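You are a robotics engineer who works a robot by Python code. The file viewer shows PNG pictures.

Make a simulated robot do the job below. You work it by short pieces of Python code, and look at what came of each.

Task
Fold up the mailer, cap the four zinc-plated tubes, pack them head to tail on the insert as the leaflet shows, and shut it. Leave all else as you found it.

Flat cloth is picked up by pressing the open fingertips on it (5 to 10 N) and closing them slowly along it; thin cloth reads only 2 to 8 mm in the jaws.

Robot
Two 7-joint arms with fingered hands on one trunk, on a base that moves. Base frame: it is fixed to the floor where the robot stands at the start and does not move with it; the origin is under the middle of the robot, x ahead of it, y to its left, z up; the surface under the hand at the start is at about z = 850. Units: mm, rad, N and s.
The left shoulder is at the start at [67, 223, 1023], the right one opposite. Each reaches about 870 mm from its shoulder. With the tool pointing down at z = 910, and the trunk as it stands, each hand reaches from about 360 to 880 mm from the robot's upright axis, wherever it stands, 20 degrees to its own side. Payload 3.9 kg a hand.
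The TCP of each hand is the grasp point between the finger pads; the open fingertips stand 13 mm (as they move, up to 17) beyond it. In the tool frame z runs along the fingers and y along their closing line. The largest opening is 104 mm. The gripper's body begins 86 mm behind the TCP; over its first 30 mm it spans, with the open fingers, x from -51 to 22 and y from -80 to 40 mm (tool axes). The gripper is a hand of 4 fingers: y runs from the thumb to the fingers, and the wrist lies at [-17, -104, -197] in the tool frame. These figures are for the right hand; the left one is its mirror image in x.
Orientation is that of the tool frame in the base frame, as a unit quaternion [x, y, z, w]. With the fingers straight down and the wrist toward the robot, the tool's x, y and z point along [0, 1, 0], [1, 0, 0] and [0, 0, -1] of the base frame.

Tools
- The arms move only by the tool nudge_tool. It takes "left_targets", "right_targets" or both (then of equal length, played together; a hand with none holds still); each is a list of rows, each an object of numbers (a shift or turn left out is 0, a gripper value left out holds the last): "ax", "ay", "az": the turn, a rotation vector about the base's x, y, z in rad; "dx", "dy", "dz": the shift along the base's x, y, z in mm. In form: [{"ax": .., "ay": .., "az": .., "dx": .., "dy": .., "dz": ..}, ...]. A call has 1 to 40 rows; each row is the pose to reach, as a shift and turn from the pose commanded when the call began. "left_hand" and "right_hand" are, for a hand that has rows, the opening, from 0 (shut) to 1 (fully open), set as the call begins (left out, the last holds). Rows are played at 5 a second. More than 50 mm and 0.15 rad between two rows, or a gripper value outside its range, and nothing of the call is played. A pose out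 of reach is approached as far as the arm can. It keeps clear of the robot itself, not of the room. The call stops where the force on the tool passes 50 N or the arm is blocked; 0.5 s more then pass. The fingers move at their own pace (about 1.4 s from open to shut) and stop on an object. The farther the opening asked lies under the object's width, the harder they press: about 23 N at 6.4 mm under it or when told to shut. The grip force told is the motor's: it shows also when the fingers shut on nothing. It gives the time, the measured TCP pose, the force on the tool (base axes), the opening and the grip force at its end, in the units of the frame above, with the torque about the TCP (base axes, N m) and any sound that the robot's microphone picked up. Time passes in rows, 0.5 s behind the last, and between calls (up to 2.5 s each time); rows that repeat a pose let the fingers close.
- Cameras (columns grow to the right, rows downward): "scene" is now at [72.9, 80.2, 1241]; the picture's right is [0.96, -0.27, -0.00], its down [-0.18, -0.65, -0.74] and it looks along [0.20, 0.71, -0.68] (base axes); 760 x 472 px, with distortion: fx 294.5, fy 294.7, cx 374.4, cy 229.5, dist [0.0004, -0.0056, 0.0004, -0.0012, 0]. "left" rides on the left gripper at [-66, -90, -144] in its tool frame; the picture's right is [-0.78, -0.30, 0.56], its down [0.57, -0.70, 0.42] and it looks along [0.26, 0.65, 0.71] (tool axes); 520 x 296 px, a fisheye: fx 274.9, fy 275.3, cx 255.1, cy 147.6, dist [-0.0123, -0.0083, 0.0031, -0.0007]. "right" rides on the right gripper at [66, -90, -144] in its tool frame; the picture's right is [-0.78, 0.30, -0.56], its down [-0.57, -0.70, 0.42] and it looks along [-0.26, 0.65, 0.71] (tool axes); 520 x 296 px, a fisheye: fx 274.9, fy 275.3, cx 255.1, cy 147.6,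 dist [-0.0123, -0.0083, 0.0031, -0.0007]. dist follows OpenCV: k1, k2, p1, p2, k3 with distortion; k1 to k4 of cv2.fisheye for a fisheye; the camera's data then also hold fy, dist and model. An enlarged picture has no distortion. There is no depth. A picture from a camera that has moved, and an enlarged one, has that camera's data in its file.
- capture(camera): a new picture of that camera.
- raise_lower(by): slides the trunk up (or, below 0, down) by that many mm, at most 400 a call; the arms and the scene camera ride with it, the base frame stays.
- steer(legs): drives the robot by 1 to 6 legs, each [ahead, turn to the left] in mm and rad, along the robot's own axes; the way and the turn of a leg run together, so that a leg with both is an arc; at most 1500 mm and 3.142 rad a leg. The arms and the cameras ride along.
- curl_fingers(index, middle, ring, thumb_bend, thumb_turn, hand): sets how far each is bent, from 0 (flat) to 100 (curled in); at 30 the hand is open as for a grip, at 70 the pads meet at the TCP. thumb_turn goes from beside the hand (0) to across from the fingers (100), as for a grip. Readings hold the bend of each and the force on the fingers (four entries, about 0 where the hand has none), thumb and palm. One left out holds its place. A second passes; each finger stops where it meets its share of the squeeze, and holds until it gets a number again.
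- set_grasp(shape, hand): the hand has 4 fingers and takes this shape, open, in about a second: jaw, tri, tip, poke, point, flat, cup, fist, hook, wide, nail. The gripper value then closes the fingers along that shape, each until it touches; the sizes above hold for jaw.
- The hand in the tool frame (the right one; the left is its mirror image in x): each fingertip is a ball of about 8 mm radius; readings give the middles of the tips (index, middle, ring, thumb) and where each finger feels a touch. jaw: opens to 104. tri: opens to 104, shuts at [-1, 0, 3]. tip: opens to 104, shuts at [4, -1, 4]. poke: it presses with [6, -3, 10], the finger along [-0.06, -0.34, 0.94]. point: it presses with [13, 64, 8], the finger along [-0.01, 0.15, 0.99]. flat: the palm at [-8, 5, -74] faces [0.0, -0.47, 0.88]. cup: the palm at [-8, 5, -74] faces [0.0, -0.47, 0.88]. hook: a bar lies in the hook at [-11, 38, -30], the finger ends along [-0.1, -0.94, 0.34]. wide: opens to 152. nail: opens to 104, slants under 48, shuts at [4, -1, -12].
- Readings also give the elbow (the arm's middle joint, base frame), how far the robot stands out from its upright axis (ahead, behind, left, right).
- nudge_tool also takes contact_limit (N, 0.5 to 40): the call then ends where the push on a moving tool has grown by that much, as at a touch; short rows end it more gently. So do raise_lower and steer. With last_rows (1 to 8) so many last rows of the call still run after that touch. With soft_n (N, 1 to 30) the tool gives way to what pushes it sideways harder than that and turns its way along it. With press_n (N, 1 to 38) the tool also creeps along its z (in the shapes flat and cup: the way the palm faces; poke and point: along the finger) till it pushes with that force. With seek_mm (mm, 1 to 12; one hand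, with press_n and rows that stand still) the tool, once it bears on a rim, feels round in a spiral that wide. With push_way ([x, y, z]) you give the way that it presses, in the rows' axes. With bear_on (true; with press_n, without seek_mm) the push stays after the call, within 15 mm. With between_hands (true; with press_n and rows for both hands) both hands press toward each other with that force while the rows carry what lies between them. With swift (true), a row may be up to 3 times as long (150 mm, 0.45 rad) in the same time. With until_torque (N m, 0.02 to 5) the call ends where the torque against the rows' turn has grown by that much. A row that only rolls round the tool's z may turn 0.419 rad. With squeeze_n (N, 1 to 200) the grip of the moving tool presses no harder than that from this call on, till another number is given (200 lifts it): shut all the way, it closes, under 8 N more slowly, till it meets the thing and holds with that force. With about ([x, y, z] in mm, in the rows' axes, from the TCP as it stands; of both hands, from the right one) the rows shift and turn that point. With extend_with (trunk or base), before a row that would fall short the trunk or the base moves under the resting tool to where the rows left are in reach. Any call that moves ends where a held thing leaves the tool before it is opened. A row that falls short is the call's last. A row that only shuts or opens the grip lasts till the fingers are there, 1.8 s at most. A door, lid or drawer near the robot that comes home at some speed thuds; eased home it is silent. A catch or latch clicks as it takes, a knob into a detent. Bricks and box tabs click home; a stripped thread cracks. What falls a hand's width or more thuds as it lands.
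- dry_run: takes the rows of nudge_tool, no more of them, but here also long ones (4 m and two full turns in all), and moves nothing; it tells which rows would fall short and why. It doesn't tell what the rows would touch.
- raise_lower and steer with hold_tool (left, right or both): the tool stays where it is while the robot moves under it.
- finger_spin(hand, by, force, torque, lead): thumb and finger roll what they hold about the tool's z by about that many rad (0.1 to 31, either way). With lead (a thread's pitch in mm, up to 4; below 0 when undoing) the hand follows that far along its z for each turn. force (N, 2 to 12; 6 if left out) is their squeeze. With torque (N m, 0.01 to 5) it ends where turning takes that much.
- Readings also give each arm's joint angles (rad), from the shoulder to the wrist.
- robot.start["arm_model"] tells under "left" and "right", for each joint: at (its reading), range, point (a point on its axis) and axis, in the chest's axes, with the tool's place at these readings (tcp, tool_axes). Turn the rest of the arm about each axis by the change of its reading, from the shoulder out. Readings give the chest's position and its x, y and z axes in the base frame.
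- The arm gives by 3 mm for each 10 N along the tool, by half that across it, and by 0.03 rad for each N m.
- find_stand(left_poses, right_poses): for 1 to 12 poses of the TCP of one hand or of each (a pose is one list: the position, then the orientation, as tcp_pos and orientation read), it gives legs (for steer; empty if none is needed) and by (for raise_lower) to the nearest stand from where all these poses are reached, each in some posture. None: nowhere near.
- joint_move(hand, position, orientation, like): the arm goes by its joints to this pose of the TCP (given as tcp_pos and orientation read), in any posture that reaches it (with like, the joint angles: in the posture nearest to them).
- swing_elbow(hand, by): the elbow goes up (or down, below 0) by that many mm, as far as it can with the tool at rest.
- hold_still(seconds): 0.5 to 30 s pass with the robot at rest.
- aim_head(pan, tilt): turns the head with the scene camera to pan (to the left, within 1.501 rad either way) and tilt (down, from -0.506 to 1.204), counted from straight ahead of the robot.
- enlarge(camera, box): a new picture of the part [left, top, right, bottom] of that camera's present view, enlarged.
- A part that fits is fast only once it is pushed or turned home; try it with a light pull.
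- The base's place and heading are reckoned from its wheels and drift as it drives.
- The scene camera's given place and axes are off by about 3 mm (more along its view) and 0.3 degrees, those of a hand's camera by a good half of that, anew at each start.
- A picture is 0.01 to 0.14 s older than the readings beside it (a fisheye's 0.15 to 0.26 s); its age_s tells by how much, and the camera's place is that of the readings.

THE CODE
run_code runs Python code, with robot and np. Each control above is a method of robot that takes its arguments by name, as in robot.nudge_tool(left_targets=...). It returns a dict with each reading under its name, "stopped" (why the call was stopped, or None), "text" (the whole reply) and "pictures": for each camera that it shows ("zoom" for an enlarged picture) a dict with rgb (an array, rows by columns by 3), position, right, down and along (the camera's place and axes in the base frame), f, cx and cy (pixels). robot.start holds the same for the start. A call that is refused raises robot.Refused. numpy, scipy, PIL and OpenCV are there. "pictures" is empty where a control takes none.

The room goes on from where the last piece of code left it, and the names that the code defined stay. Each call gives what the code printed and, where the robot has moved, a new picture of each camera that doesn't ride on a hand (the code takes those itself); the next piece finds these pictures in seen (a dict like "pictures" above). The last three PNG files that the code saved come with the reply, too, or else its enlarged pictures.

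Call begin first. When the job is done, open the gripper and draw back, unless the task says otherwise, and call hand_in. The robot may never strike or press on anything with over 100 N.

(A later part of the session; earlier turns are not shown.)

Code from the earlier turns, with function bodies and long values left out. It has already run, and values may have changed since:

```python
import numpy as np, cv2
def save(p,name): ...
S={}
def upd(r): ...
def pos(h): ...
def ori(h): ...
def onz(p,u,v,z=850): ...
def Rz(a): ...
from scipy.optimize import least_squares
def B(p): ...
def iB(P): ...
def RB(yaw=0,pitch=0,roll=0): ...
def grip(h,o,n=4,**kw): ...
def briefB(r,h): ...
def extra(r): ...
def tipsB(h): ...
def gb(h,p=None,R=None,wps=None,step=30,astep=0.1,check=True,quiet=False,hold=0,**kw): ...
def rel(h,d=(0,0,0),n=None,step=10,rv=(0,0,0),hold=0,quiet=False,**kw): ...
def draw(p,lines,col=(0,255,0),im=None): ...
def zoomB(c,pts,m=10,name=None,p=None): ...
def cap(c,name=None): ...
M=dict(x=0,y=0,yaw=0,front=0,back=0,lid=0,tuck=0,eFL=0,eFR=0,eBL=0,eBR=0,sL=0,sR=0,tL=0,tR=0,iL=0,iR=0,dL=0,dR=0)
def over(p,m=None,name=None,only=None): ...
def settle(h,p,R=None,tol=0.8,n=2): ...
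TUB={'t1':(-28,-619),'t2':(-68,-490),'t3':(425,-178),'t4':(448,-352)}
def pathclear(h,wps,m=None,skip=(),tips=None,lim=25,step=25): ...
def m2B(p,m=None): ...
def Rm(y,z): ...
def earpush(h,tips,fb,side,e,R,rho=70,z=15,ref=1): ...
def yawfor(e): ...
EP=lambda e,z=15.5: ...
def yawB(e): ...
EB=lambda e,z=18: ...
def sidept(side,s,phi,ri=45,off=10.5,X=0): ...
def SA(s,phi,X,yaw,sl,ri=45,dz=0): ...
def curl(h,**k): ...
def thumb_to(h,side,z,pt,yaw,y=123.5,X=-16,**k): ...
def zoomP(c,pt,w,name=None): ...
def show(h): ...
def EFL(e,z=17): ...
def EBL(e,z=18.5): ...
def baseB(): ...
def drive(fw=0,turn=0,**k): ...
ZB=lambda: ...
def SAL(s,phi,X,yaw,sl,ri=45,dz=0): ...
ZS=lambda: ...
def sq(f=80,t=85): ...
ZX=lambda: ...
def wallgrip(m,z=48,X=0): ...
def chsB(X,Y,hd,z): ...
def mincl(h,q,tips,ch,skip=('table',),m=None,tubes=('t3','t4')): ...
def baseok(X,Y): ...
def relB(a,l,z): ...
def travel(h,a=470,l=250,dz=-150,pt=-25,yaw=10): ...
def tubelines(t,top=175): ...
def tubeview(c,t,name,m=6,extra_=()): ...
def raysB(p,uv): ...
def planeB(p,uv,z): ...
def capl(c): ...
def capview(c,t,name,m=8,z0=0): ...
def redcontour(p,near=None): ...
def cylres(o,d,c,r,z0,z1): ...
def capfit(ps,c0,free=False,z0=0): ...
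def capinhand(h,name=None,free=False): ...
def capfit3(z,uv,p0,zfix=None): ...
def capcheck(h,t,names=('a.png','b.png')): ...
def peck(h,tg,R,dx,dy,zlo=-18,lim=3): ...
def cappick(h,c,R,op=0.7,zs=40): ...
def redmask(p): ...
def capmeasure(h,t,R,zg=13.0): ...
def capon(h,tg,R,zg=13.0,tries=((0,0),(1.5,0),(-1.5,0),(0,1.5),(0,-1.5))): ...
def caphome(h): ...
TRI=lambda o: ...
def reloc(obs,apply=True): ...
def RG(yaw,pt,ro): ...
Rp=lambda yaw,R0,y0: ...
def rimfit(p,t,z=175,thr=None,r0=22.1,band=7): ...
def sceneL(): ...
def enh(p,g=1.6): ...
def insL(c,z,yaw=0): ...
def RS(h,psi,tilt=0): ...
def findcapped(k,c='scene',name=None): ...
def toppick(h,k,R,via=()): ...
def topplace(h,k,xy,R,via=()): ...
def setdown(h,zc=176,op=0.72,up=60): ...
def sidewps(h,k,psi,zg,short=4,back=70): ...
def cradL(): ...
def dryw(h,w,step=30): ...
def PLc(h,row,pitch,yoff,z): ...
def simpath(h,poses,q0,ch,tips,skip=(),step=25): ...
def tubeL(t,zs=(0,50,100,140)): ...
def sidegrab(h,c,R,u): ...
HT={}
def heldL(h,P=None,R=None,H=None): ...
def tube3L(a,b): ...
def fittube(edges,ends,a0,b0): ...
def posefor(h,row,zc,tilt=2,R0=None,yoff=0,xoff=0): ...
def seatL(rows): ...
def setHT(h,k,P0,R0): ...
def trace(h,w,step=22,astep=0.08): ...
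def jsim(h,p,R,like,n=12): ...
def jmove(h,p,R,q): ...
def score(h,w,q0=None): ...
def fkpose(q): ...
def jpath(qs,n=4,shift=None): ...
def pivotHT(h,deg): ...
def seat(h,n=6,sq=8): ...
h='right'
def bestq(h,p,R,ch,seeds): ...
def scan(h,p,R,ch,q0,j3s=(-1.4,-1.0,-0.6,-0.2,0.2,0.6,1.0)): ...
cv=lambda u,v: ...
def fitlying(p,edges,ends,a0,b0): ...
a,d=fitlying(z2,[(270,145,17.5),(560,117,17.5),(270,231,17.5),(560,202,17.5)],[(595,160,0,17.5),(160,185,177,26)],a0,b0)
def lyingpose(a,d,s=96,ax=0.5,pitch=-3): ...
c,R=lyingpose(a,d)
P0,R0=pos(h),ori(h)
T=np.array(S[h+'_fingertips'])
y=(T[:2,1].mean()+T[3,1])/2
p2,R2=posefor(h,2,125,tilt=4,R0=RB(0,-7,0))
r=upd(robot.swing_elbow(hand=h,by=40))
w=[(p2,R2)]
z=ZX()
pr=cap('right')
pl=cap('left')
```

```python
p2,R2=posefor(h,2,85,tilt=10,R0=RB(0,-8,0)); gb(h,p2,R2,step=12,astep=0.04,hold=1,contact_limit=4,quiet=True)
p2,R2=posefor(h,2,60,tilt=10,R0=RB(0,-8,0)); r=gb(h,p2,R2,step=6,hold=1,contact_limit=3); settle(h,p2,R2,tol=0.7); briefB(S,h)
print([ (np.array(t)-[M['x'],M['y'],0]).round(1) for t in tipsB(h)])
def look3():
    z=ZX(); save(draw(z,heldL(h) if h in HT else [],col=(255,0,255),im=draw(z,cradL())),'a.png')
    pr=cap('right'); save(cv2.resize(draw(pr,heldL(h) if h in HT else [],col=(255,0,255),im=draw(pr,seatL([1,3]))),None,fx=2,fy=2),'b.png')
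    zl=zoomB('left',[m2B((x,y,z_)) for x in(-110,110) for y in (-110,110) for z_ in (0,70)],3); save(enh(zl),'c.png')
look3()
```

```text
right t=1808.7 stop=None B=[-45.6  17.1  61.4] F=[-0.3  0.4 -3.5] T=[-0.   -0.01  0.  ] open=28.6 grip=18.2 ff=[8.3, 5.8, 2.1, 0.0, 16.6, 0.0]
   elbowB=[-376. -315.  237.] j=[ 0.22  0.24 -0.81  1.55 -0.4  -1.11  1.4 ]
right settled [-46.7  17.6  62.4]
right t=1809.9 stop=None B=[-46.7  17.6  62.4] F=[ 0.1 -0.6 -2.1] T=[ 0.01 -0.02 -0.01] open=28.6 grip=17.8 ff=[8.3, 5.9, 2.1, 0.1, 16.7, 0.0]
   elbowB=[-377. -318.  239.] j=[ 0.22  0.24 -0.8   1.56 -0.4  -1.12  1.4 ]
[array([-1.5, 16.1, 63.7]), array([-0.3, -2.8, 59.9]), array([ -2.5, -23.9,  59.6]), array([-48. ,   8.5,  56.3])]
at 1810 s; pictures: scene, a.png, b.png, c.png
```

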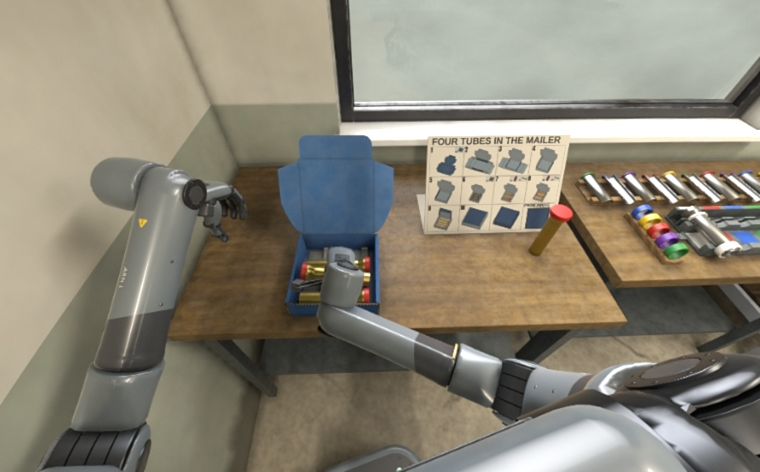

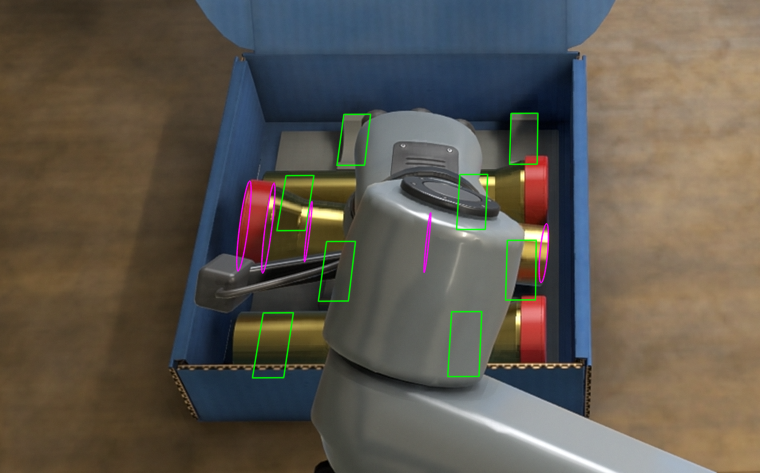

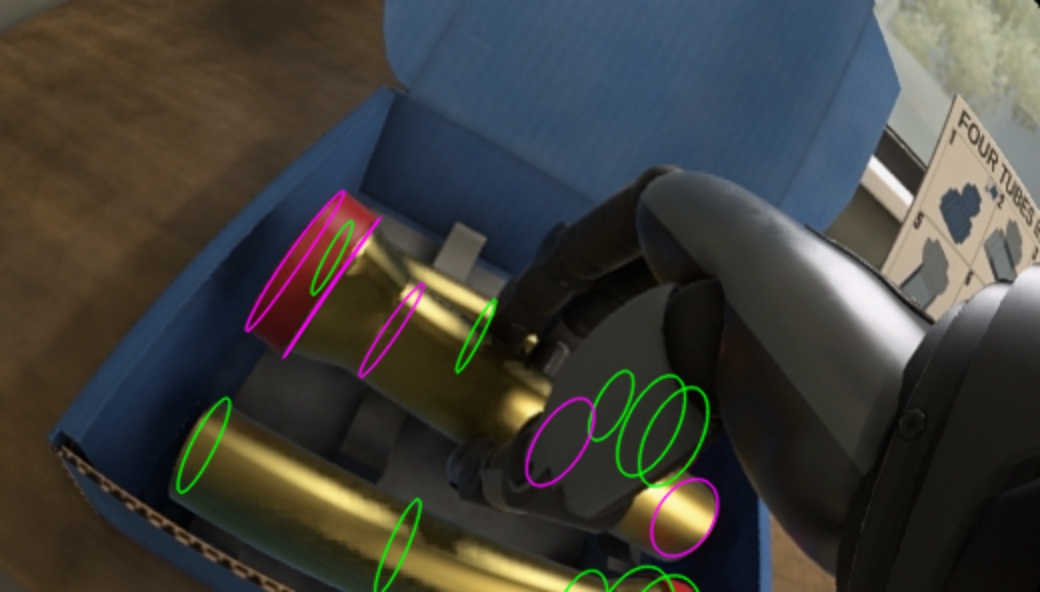

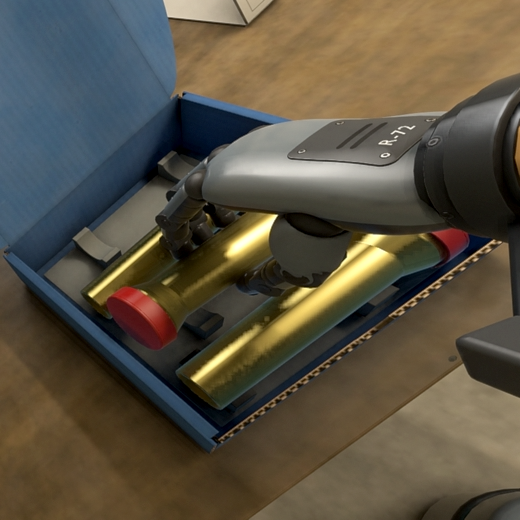

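```python
r=rel(h,(0,0,-22),step=2,hold=1,contact_limit=2.5)
print([ (np.array(t)-[M['x'],M['y'],0]).round(1) for t in tipsB(h)],S.get(h+'_touch'))
ends=lambda h:[(iB(pos(h)+ori(h).apply(HT[h][k]))-[M['x'],M['y'],0]).round(1) for k in('tail','top')]
print(ends(h)); r=upd(robot.hold_still(seconds=1)); briefB(r,h)
look3()
```

```text
right t=1811.8 stop=stopped in row 7 (right hand): the force on the tool changed by as much as was asked; the commanded pose now lies on the row's line, as far along as the tool got B=[-46.6  17.   55.6] F=[-0.1  0.1 -1.6] T=[ 0.01 -0.03  0.03] open=28.6 grip=18.1 ff=[8.2, 7.5, 2.1, 0.0, 17.0, 0.0]
   elbowB=[-376. -313.  240.] j=[ 0.22  0.23 -0.81  1.53 -0.41 -1.1   1.41]
  >> stopped in row 7 (right hand): the force on the tool changed by as much as was asked; the commanded pose now lies on the row's line, as far along as the tool got
[array([-2.4, 16. , 55.9]), array([-2.6, -3.7, 53.3]), array([ -2.5, -24.5,  52.9]), array([-47.9,   7.8,  49.5])] [[9.5, 15.8, 3.8], [-11.7, 16.0, 4.7], [-31.3, 16.5, 1.0], [-0.2, -18.8, 2.7]]
[array([-25.4, -87.2,  37.3]), array([-23.9,  87.1,  68. ])]
right t=1812.8 stop=None B=[-46.5  17.   55.6] F=[-0.  -0.5 -2.8] T=[-0.01  0.   -0.01] open=28.6 grip=17.6 ff=[8.1, 7.5, 2.0, 0.0, 17.1, 0.1]
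   elbowB=[-376. -313.  240.] j=[ 0.22  0.23 -0.81  1.53 -0.41 -1.1   1.41]
at 1813 s; pictures: scene, a.png, b.png, c.png
```

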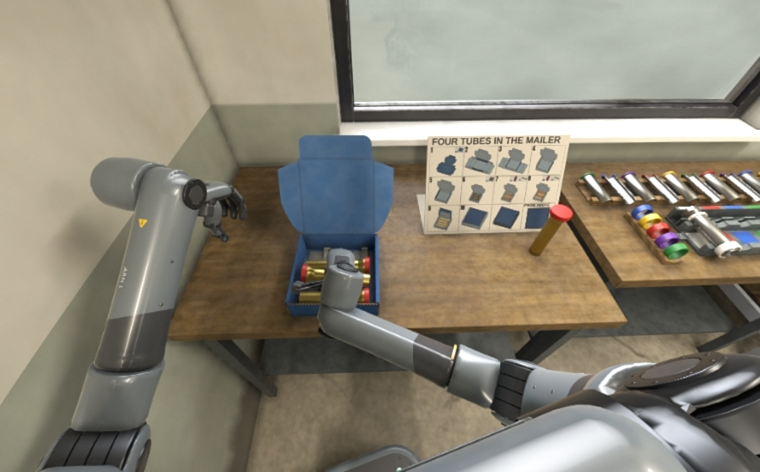

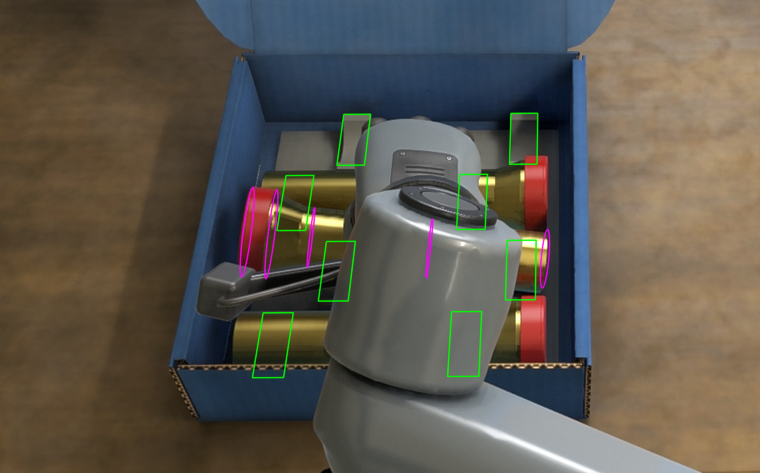

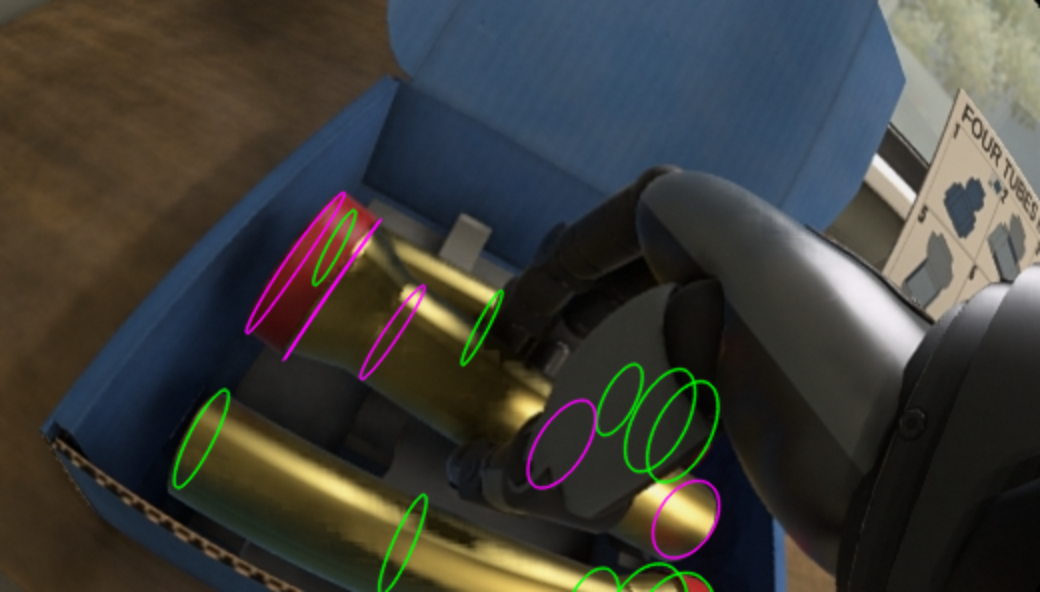

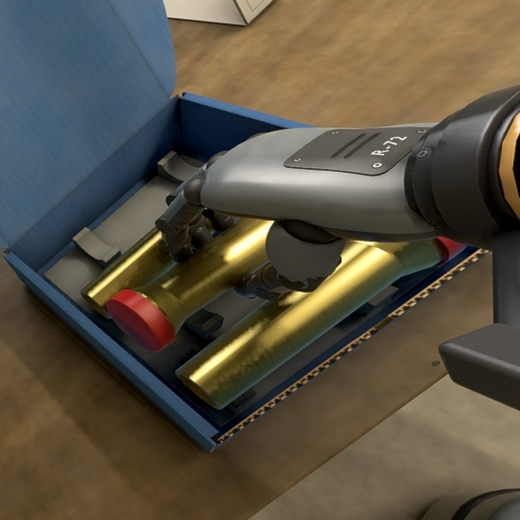

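```python
rel(h,(0,3,2),n=2,hold=1,quiet=True); print(S[h+'_bend'])
r=upd(robot.curl_fingers(middle=12,hand=h)); briefB(r,h); extra(r); print(S[h+'_bend'],S[h+'_fingertips'])
print([ (np.array(t)-[M['x'],M['y'],0]).round(1) for t in tipsB(h)],S.get(h+'_touch'))
look3()
```

```text
[60.0, 60.0, 60.0, 60.0, 100.0]
right t=1814.8 stop=None B=[-48.3  20.3  56.5] F=[-3.7  0.3 -0.4] T=[-0.01 -0.04 -0.05] open=32.2 grip=16.4 ff=[10.3, 4.5, 3.4, 0.0, 13.8, 0.0]
   elbowB=[-379. -310.  240.] j=[ 0.22  0.22 -0.81  1.53 -0.41 -1.11  1.4 ]
[58.0, 47.0, 59.0, 60.0, 100.0] [[8.2, 23.5, 3.7], [-11.1, 35.7, 6.2], [-31.2, 21.5, 0.3], [0.5, -24.1, 3.2]]
[array([-1.4, 18.2, 57.6]), array([10.9, -0.8, 53.5]), array([ -4.2, -21.1,  53.8]), array([-48.6,  12.1,  50.1])] [[9.4, 18.4, 3.8], [-15.8, 36.8, 14.5], [-31.8, 16.9, -0.6], [-0.1, -18.2, 2.8]]
at 1815 s; pictures: scene, a.png, b.png, c.png
```

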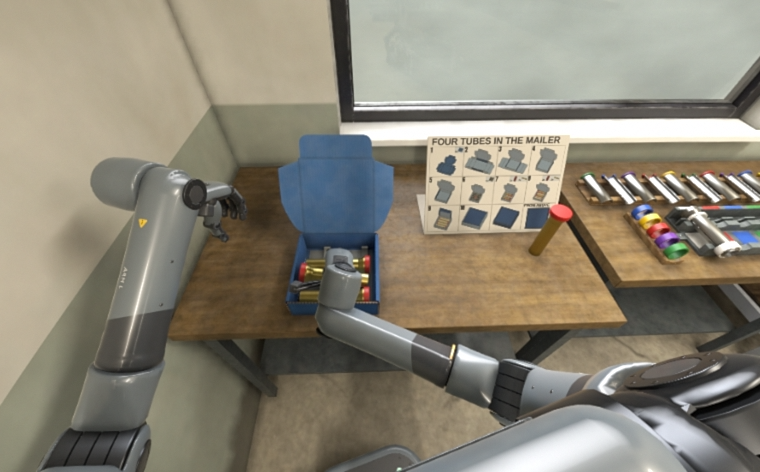

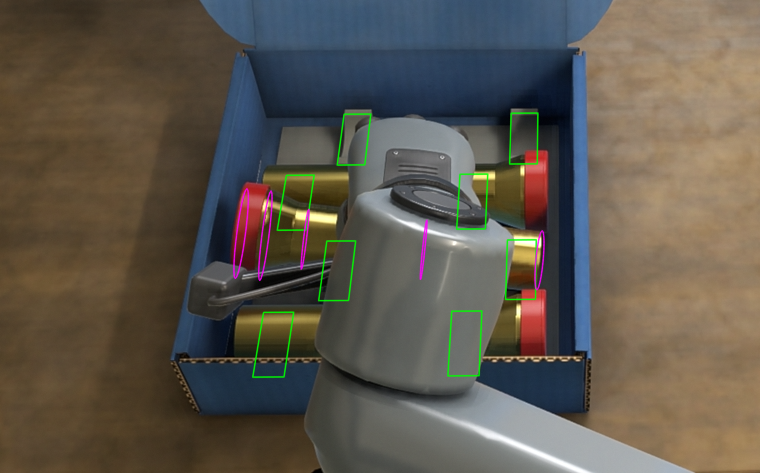

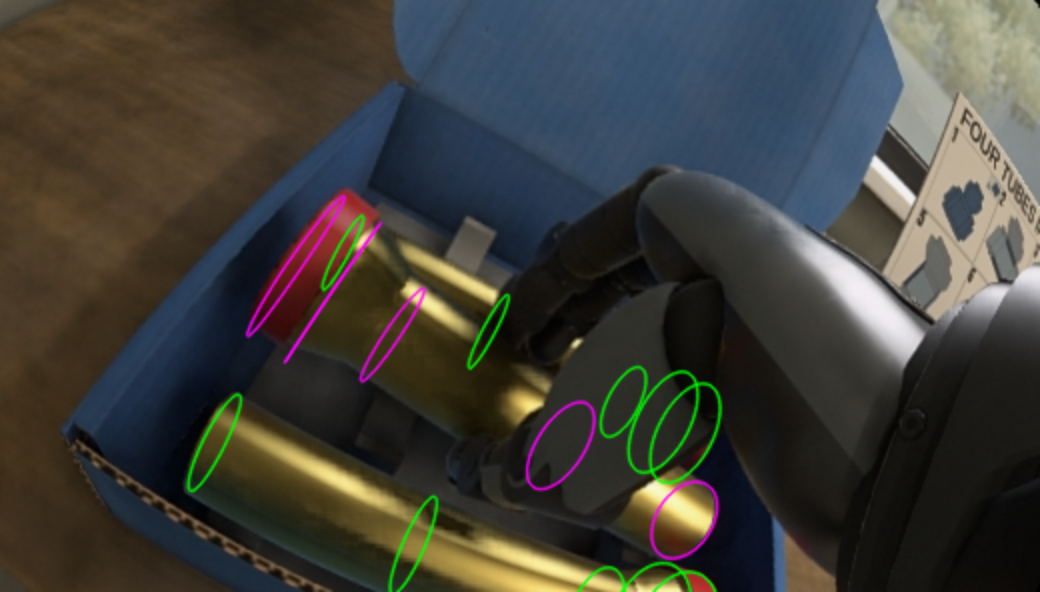

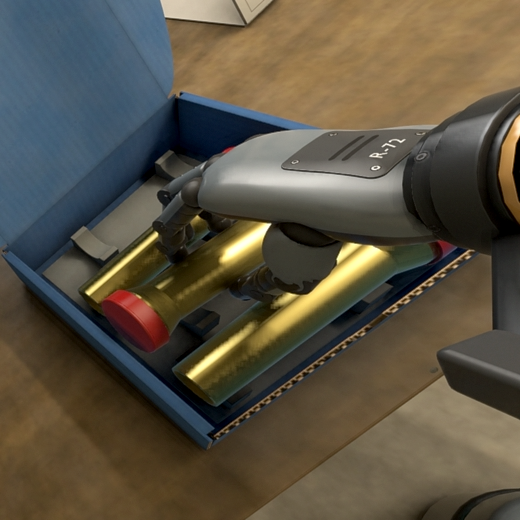

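```python
r=rel(h,(0,0,12),step=2,hold=3); print(S[h+'_bend'],S[h+'_fingertips'])
if S[h+'_bend'][1]>20:
    r=upd(robot.curl_fingers(middle=12,hand=h)); briefB(r,h); print(S[h+'_bend'],S[h+'_fingertips'])
print([ (np.array(t)-[M['x'],M['y'],0]).round(1) for t in tipsB(h)],S.get(h+'_touch'))
z=ZX(); save(enh(z),'a.png')
pr=cap('right'); save(cv2.resize(draw(pr,heldL(h),col=(255,0,255)),None,fx=2,fy=2),'b.png')
```

```text
right t=1816.8 stop=None B=[-47.   18.6  69. ] F=[ 0.8  1.6 -3.5] T=[-0.01 -0.02  0.03] open=32.2 grip=14.1 ff=[10.1, 0.0, 3.3, 0.0, 13.9, 0.0]
   elbowB=[-375. -312.  240.] j=[ 0.22  0.23 -0.8   1.57 -0.4  -1.13  1.38]
[58.0, 26.0, 59.0, 56.0, 100.0] [[8.2, 23.5, 3.7], [-11.4, 65.3, 5.6], [-31.2, 21.5, 0.3], [0.5, -24.1, 3.2]]
right t=1817.7 stop=None B=[-47.   18.6  69. ] F=[ 1.  -0.4 -3.1] T=[-0.03 -0.    0.  ] open=32.2 grip=13.8 ff=[10.1, 0.0, 3.3, 0.0, 13.7, 0.0]
   elbowB=[-375. -312.  240.] j=[ 0.22  0.23 -0.8   1.57 -0.4  -1.13  1.38]
[58.0, 13.0, 59.0, 54.0, 100.0] [[8.2, 23.5, 3.7], [-10.2, 86.7, -3.5], [-31.2, 21.5, 0.3], [0.5, -24.1, 3.2]]
[array([-0. , 16.4, 70. ]), array([61.4, -5. , 82.5]), array([ -2.8, -22.9,  66.2]), array([-47.3,  10.3,  62.7])] [[8.8, 18.7, 3.8], None, [-30.8, 17.2, -0.6], [0.2, -17.8, 2.9]]
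at 1818 s; pictures: scene, a.png, b.png
```

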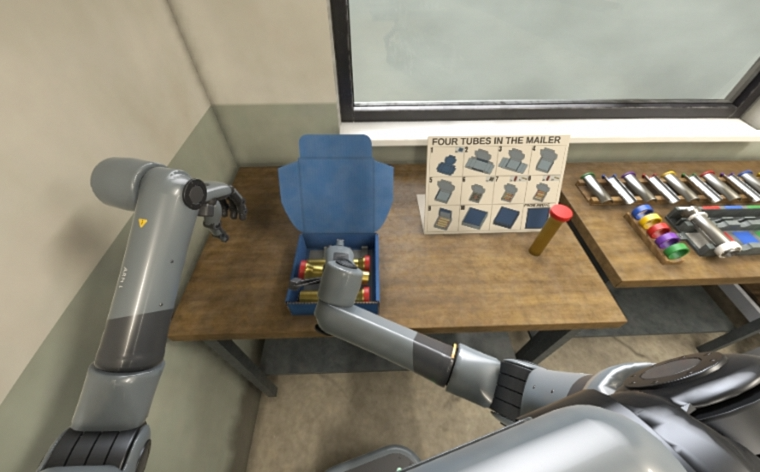

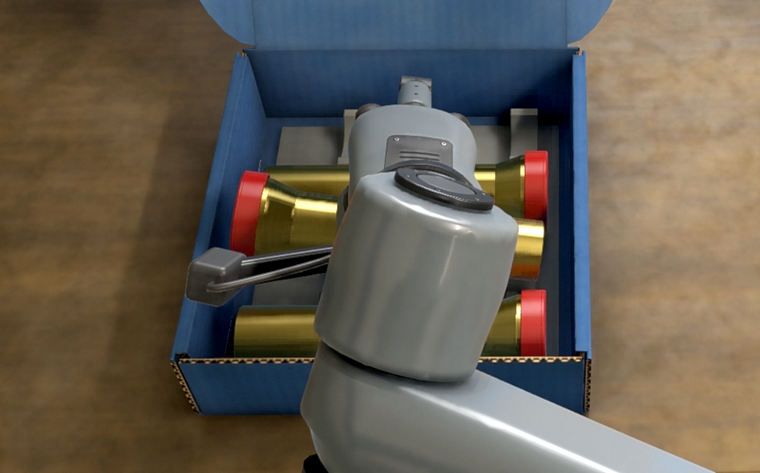

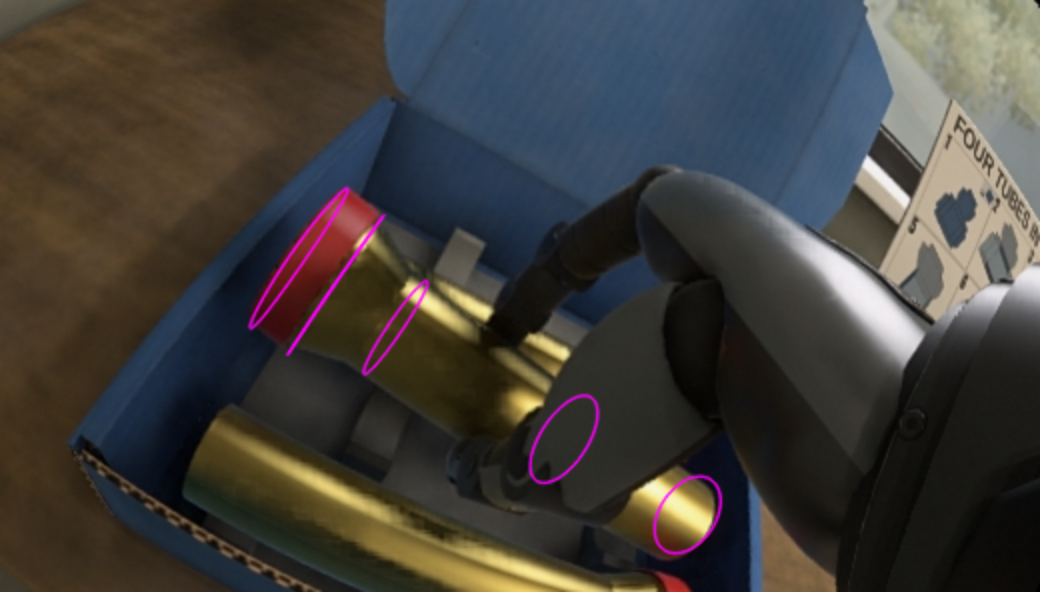

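```python
def boxfrom(obs):
    A=np.array([o[0][:2] for o in obs],float); P=np.array([iB(onz(o[1],o[2],o[3],850+o[0][2]))[:2] for o in obs])
    f=lambda x:(Rz(x[2]).apply(np.c_[A,np.zeros(len(A))])[:,:2]+x[:2]-P).ravel()
    s=least_squares(f,[M['x'],M['y'],M['yaw']]); print('box',[M[k] for k in('x','y','yaw')],'->',s.x.round(2),s.fun.round(1)); M.update(x=round(float(s.x[0]),1),y=round(float(s.x[1]),1),yaw=round(float(s.x[2]),2))
boxfrom([((96.3,-81.5,25),z,538,108.7),((96.3,49,25),z,344,110)])
HT[h]['top'][1]+=2.8; HT[h]['tail'][1]-=0.8
upd(robot.curl_fingers(middle=3,hand=h))
p2,R2=posefor(h,2,58,tilt=7,R0=RB(0,-6,0),yoff=2); r=gb(h,p2,R2,step=4,hold=1,contact_limit=3); settle(h,p2,R2,tol=0.7)
rb=lambda P:Rz(-M['yaw']).apply(np.array(P)-[M['x'],M['y'],0]).round(1)
print([rb(t) for t in tipsB(h)],S.get(h+'_touch')); ends=lambda h:[rb(iB(pos(h)+ori(h).apply(HT[h][k]))) for k in('tail','top')]; print(ends(h))
look3()
```

```text
box [-23.1, 10.1, -0.3] -> [-19.81   9.77  -0.25] [ 0.   0.2 -0.  -0.2]
right t=1819.7 stop=None B=[-44.7  21.   60.6] F=[ 0.2  0.1 -3. ] T=[0.03 0.01 0.  ] open=32.5 grip=13.2 ff=[10.2, 0.0, 3.3, 0.0, 13.7, 0.0]
   elbowB=[-368. -305.  242.] j=[ 0.26  0.22 -0.8   1.53 -0.35 -1.15  1.32]
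right settled [-44.7  19.3  59.9]
[array([-1.3, 18.2, 59.8]), array([73.6, -2.6, 83.2]), array([ -2.9, -21.3,  58.1]), array([-48.6,  10.1,  54.2])] [[9.2, 18.2, 3.9], None, [-30.8, 17.2, -0.2], [-1.2, -18.1, 3.2]]
[array([-24.8, -85.5,  46.3]), array([-25. ,  90.2,  68.6])]
at 1820 s; pictures: scene, a.png, b.png, c.png
```

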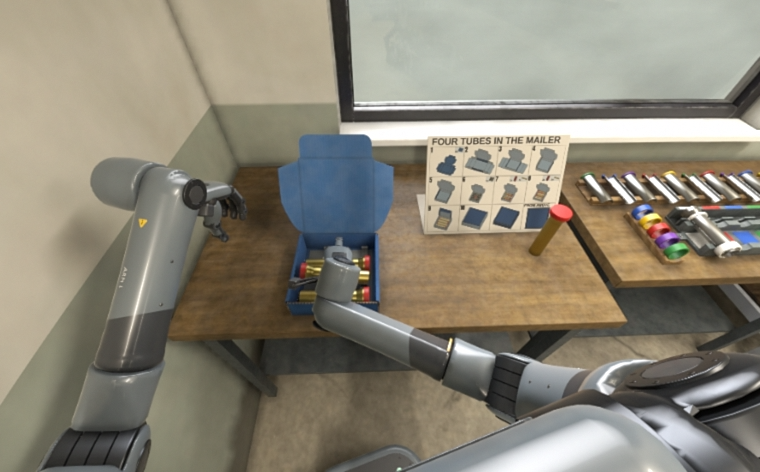

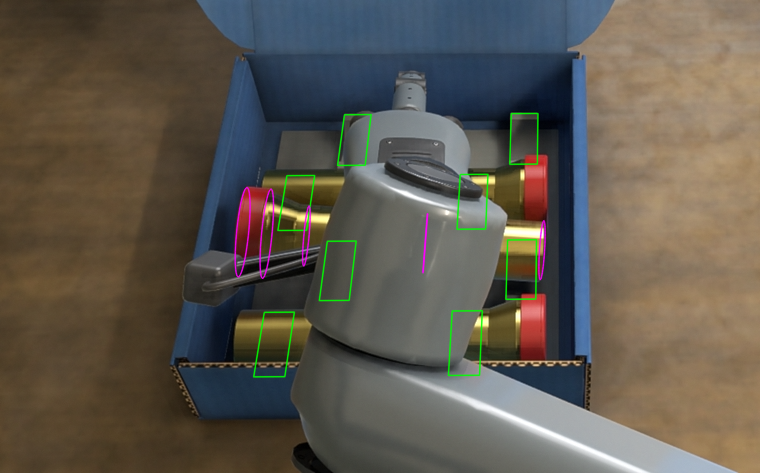

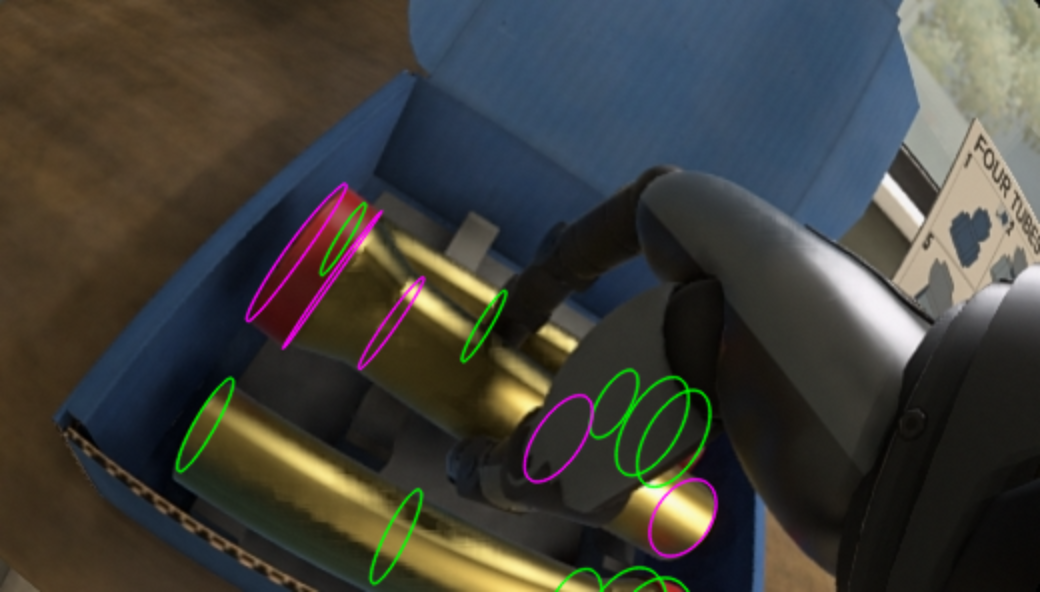

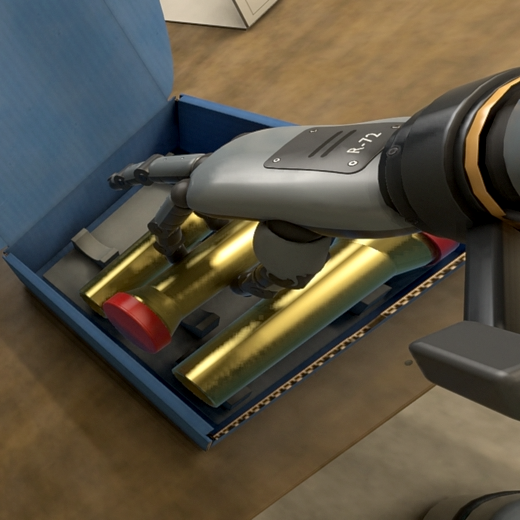

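```python
r=rel(h,(0,0.5,-22),step=2,hold=1,contact_limit=2.5)
print([rb(t) for t in tipsB(h)],S.get(h+'_touch')); print(ends(h)); r=upd(robot.hold_still(seconds=1)); briefB(r,h)
look3()
```

```text
right t=1823.0 stop=stopped in row 11 (right hand): the force on the tool changed by as much as was asked; the commanded pose now lies on the row's line, as far along as the tool got B=[-46.5  19.   44.9] F=[-0.8  1.1 -2.6] T=[-0.05  0.   -0.02] open=32.5 grip=13.8 ff=[9.7, 0.1, 4.7, 0.0, 13.8, 0.1]
   elbowB=[-371. -305.  240.] j=[ 0.25  0.22 -0.81  1.48 -0.37 -1.11  1.35]
  >> stopped in row 11 (right hand): the force on the tool changed by as much as was asked; the commanded pose now lies on the row's line, as far along as the tool got
[array([-3.1, 17.9, 44.8]), array([74.1, -1.7, 69.1]), array([ -4.7, -21.7,  43.2]), array([-50.4,   9.8,  39.2])] [[8.9, 18.3, 4.6], None, [-31.8, 17.3, 0.8], [0.5, -18.3, 3.0]]
[array([-26.6, -85.8,  31.7]), array([-26.8,  89.9,  53.2])]
right t=1824.0 stop=None B=[-47.   19.1  44.8] F=[ 0.6  0.1 -2.5] T=[-0.06  0.03  0.04] open=32.5 grip=13.6 ff=[9.7, 0.0, 4.4, 0.1, 13.7, 0.0]
   elbowB=[-372. -303.  241.] j=[ 0.25  0.22 -0.81  1.48 -0.37 -1.11  1.35]
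at 1824 s; pictures: scene, a.png, b.png, c.png
```

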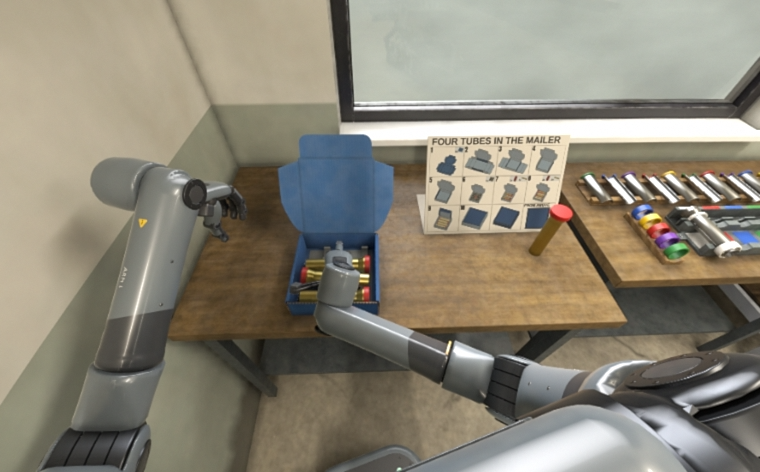

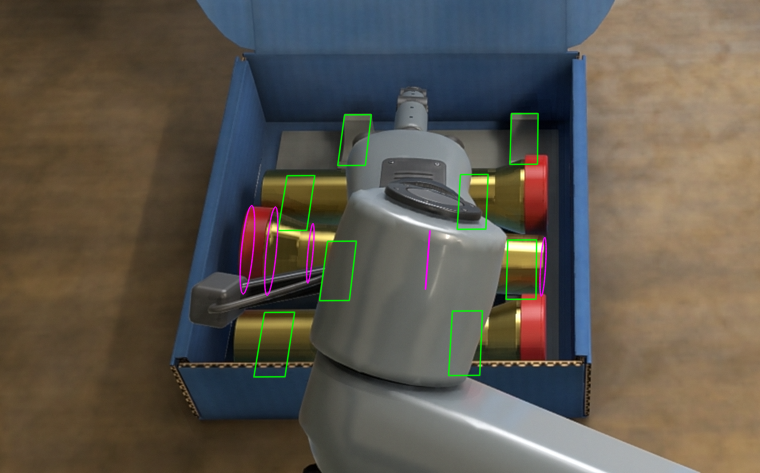

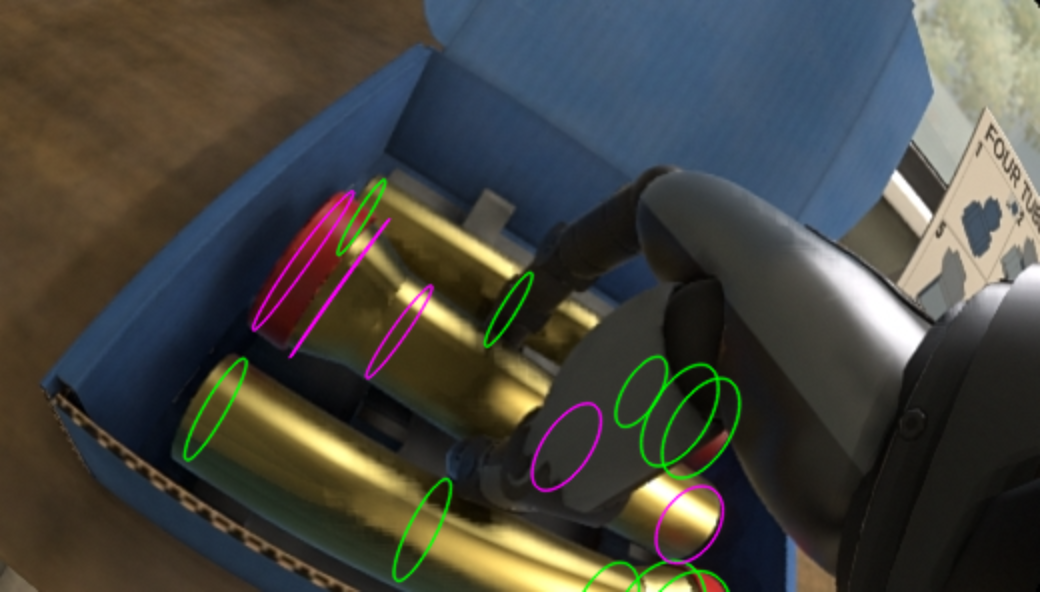

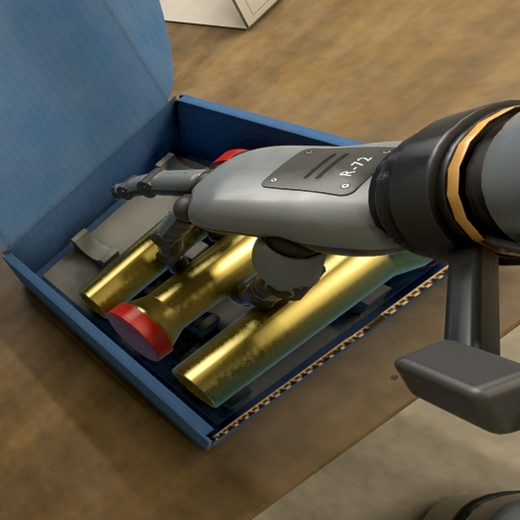

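```python
rel(h,(1.2,0,0),n=1,hold=1,quiet=True); print(S[h+'_bend'])
r=upd(robot.curl_fingers(index=55,ring=55,hand=h)); briefB(r,h); extra(r); print(S[h+'_bend'],S[h+'_fingertips'],S.get(h+'_touch'))
r=upd(robot.hold_still(seconds=0.7)); briefB(r,h)
look3()
```

```text
[58.0, 3.0, 59.0, 54.0, 100.0]
right t=1825.8 stop=None B=[-46.4  21.   47.1] F=[-2.3 -0.5  1.8] T=[-0.02 -0.06 -0.05] open=36.4 grip=2.5 ff=[0.1, 0.0, 2.1, 0.0, 2.4, 0.0]
   elbowB=[-368. -304.  242.] j=[ 0.25  0.21 -0.81  1.49 -0.37 -1.12  1.35]
[56.0, 3.0, 56.0, 48.0, 100.0] [[9.0, 24.6, 5.0], [-9.9, 102.8, -14.4], [-32.7, 26.7, 1.4], [0.7, -24.8, 3.0]] [None, None, [-33.0, 35.0, 2.3], [-0.4, -23.0, 4.0]]
right t=1826.5 stop=None B=[-45.5  20.   46.3] F=[-2.8  0.6  1.4] T=[-0.03  0.01 -0.06] open=37.4 grip=3.2 ff=[0.0, 0.0, 2.4, 0.0, 4.1, 0.0]
   elbowB=[-367. -301.  243.] j=[ 0.25  0.22 -0.81  1.49 -0.36 -1.12  1.34]
at 1826 s; pictures: scene, a.png, b.png, c.png
```

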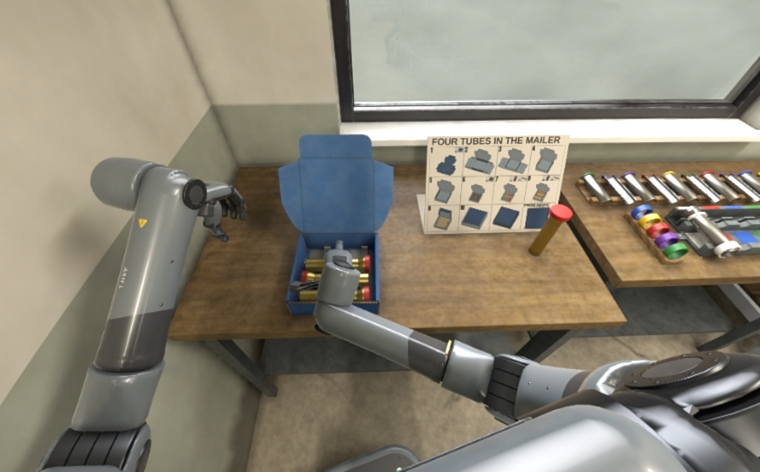

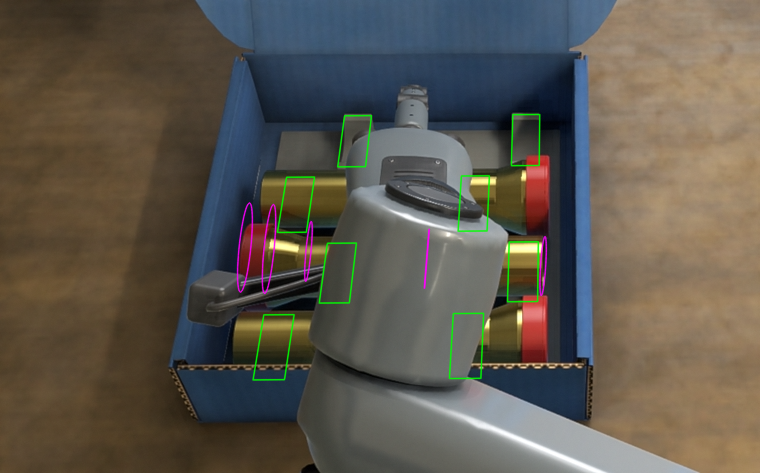

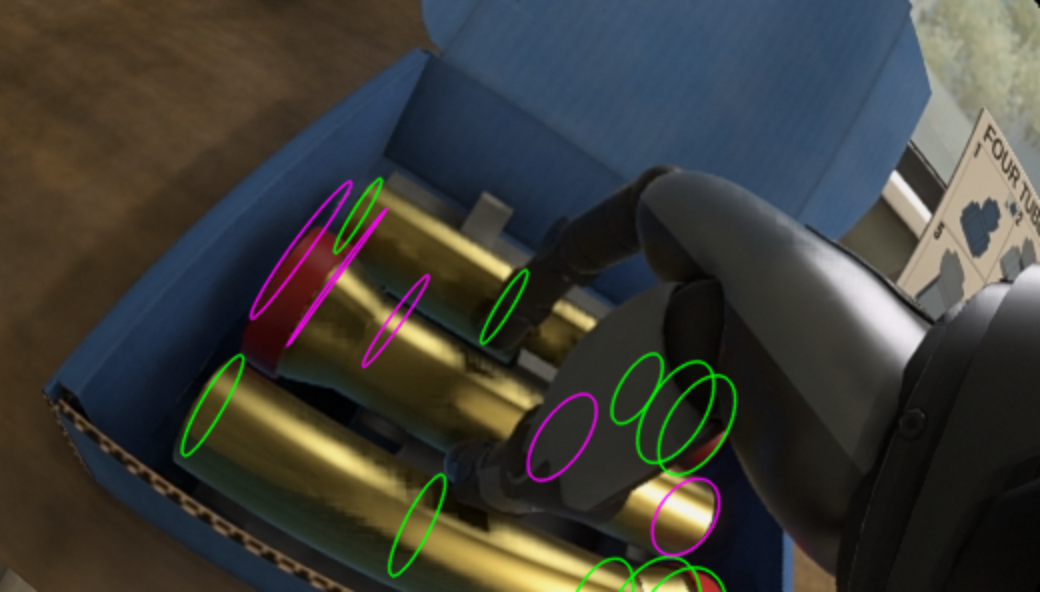

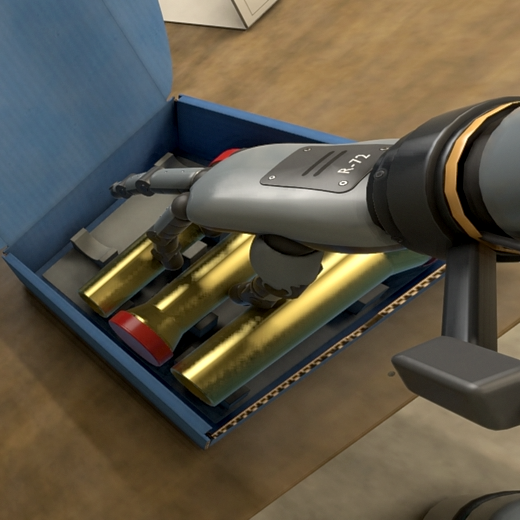

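```python
HT.pop(h)
rel(h,(-1.5,0,12),step=2,hold=1); rel(h,(0,0,70),step=15,quiet=True)
upd(robot.set_grasp(shape='jaw',hand=h))
w=[(np.array([0,-250,200.]),RB(0,-5,0))]; pathclear(h,w,M,lim=60); gb(h,wps=w,step=28,hold=1)
z=ZX(); save(draw(z,cradL()+seatL([1,2,3])),'a.png'); save(enh(z),'b.png')
zl=zoomB('left',[m2B((x,y,z_)) for x in(-110,110) for y in (-110,110) for z_ in (0,70)],3); save(draw(zl,seatL([1,2,3]),im=enh(zl)),'c.png')
```

```text
right t=1828.2 stop=None B=[-46.1  18.1  56.6] F=[ 0.1 -0.5 -0.1] T=[ 0.02 -0.    0.04] open=36.7 grip=0.0 ff=[0.1, 0.0, 0.1, 0.0, 0.1, 0.0]
   elbowB=[-371. -304.  243.] j=[ 0.24  0.22 -0.8   1.52 -0.36 -1.14  1.32]
  path right margin 0.39 err 0.0 q [-0.   0.7 -0.2  2.1  0.1 -1.3  0.8] [(54, 'front', 'thumb_t')]
right t=1833.7 stop=None B=[  -0.1 -251.1  198.6] F=[0.5 0.2 0. ] T=[-0.02  0.01  0.01] open=96.4 grip=0.1 ff=[0.1, 0.0, 0.0, 0.1, 0.0, 0.1]
   elbowB=[-394. -458.  284.] j=[-0.01  0.68 -0.25  2.13  0.15 -1.34  0.81]
at 1837 s; pictures: scene, a.png, b.png, c.png
```

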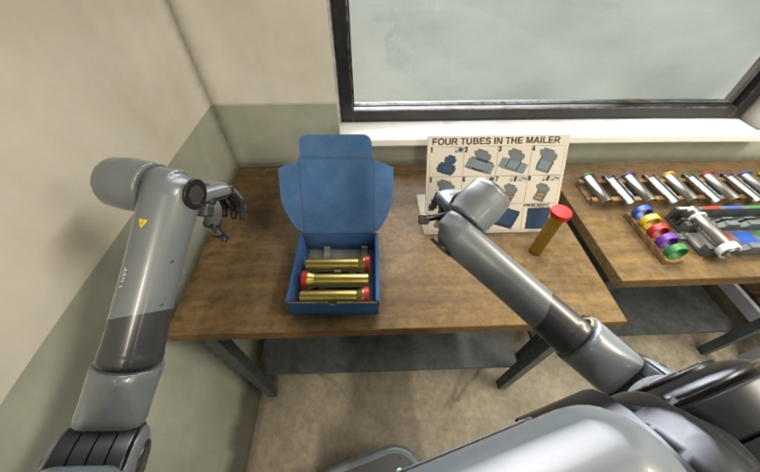

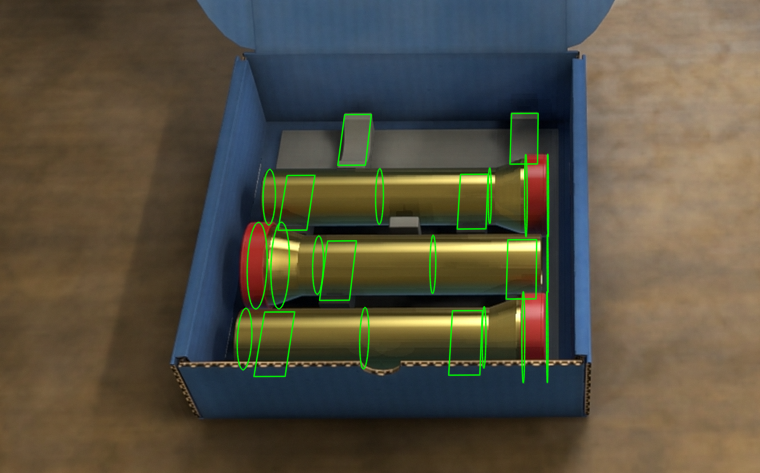

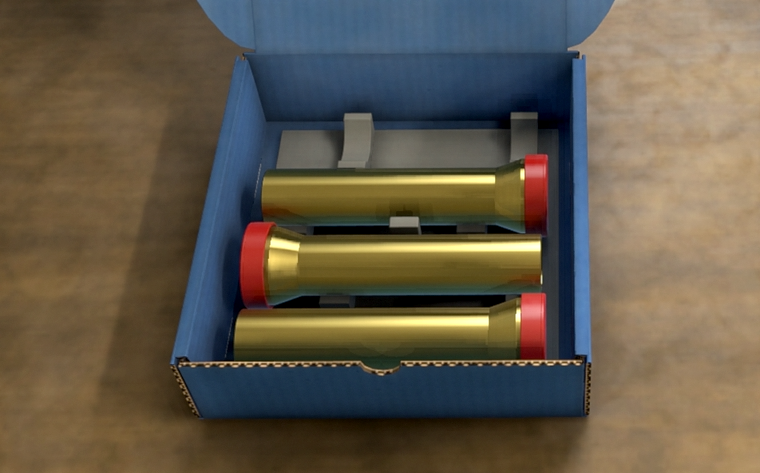

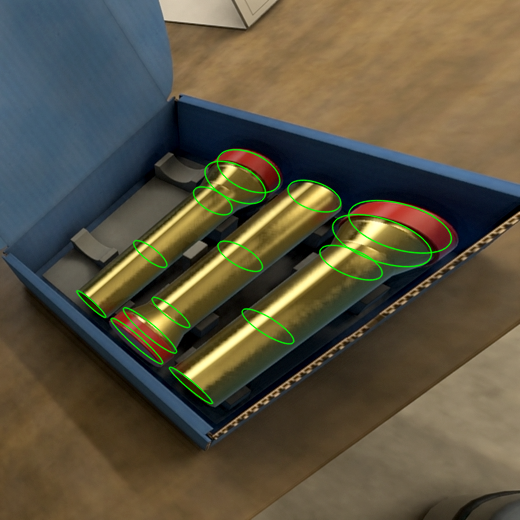

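```python
gb(h,np.array([20,-480,270.]),RB(-3,0,0),step=30,hold=1)
upd(robot.set_grasp(shape='tri',hand=h))
R=RB(-5,0,0); print(TUB)
toppick(h,'t2',R); briefB(S,h)
topplace(h,'t2',(-20,-295),RB(15,0,0)); briefB(S,h); print(TUB)
```

```text
right t=1841.1 stop=None B=[  18.7 -482.5  272.1] F=[0.2 0.3 0.2] T=[0.   0.   0.01] open=96.4 grip=0.0 ff=[0.0, 0.0, 0.1, 0.0, 0.1, 0.0]
   elbowB=[-411. -524.  347.] j=[-0.15  0.91  0.36  1.96  0.75 -1.36  0.39]
{'t2': (np.float64(68.91), np.float64(-585.71))}
  path right margin 0.62 err 0.0 q [-0.   0.9  0.3  1.4  0.8 -1.1  0.1] []
right settled [  70.4 -588.4  215. ]
right settled [  67.6 -587.4  174.6]
right t=1854.9 stop=None B=[  68.2 -588.5  191.2] F=[-0.4  0.1 -2.7] T=[ 0.02 -0.02  0.01] open=41.5 grip=13.7 ff=[7.0, 6.3, 0.1, 0.0, 13.1, 0.0]
   elbowB=[-378. -515.  346.] j=[-0.01  0.92  0.3   1.46  0.82 -1.09  0.11]
[[9.2, 27.5, 4.7], [-11.3, 25.9, 4.2], [-30.5, -3.8, -64.3], [1.4, -34.5, 3.3]]
right t=1854.9 stop=None B=[  68.2 -588.5  191.2] F=[-0.4  0.1 -2.7] T=[ 0.02 -0.02  0.01] open=41.5 grip=13.7 ff=[7.0, 6.3, 0.1, 0.0, 13.1, 0.0]
   elbowB=[-378. -515.  346.] j=[-0.01  0.92  0.3   1.46  0.82 -1.09  0.11]
  path right margin 0.35 err 0.0 q [-0.1  0.7 -0.   2.2  0.5 -1.3  0.4] []
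down [ -20.  -294.8  174.5] [-0.8 -0.5 -0.9] True
right t=1866.6 stop=None B=[ -20.2 -293.4  233. ] F=[-0.1  0.6 -0.3] T=[ 0.01 -0.01 -0.01] open=77.6 grip=0.0 ff=[0.0, 0.1, 0.1, 0.0, 0.0, 0.0]
   elbowB=[-406. -488.  304.] j=[-0.08  0.77  0.    2.22  0.56 -1.38  0.45]
{'t2': (np.float64(-20.0), np.float64(-294.8))}
at 1867 s; pictures: scene
```

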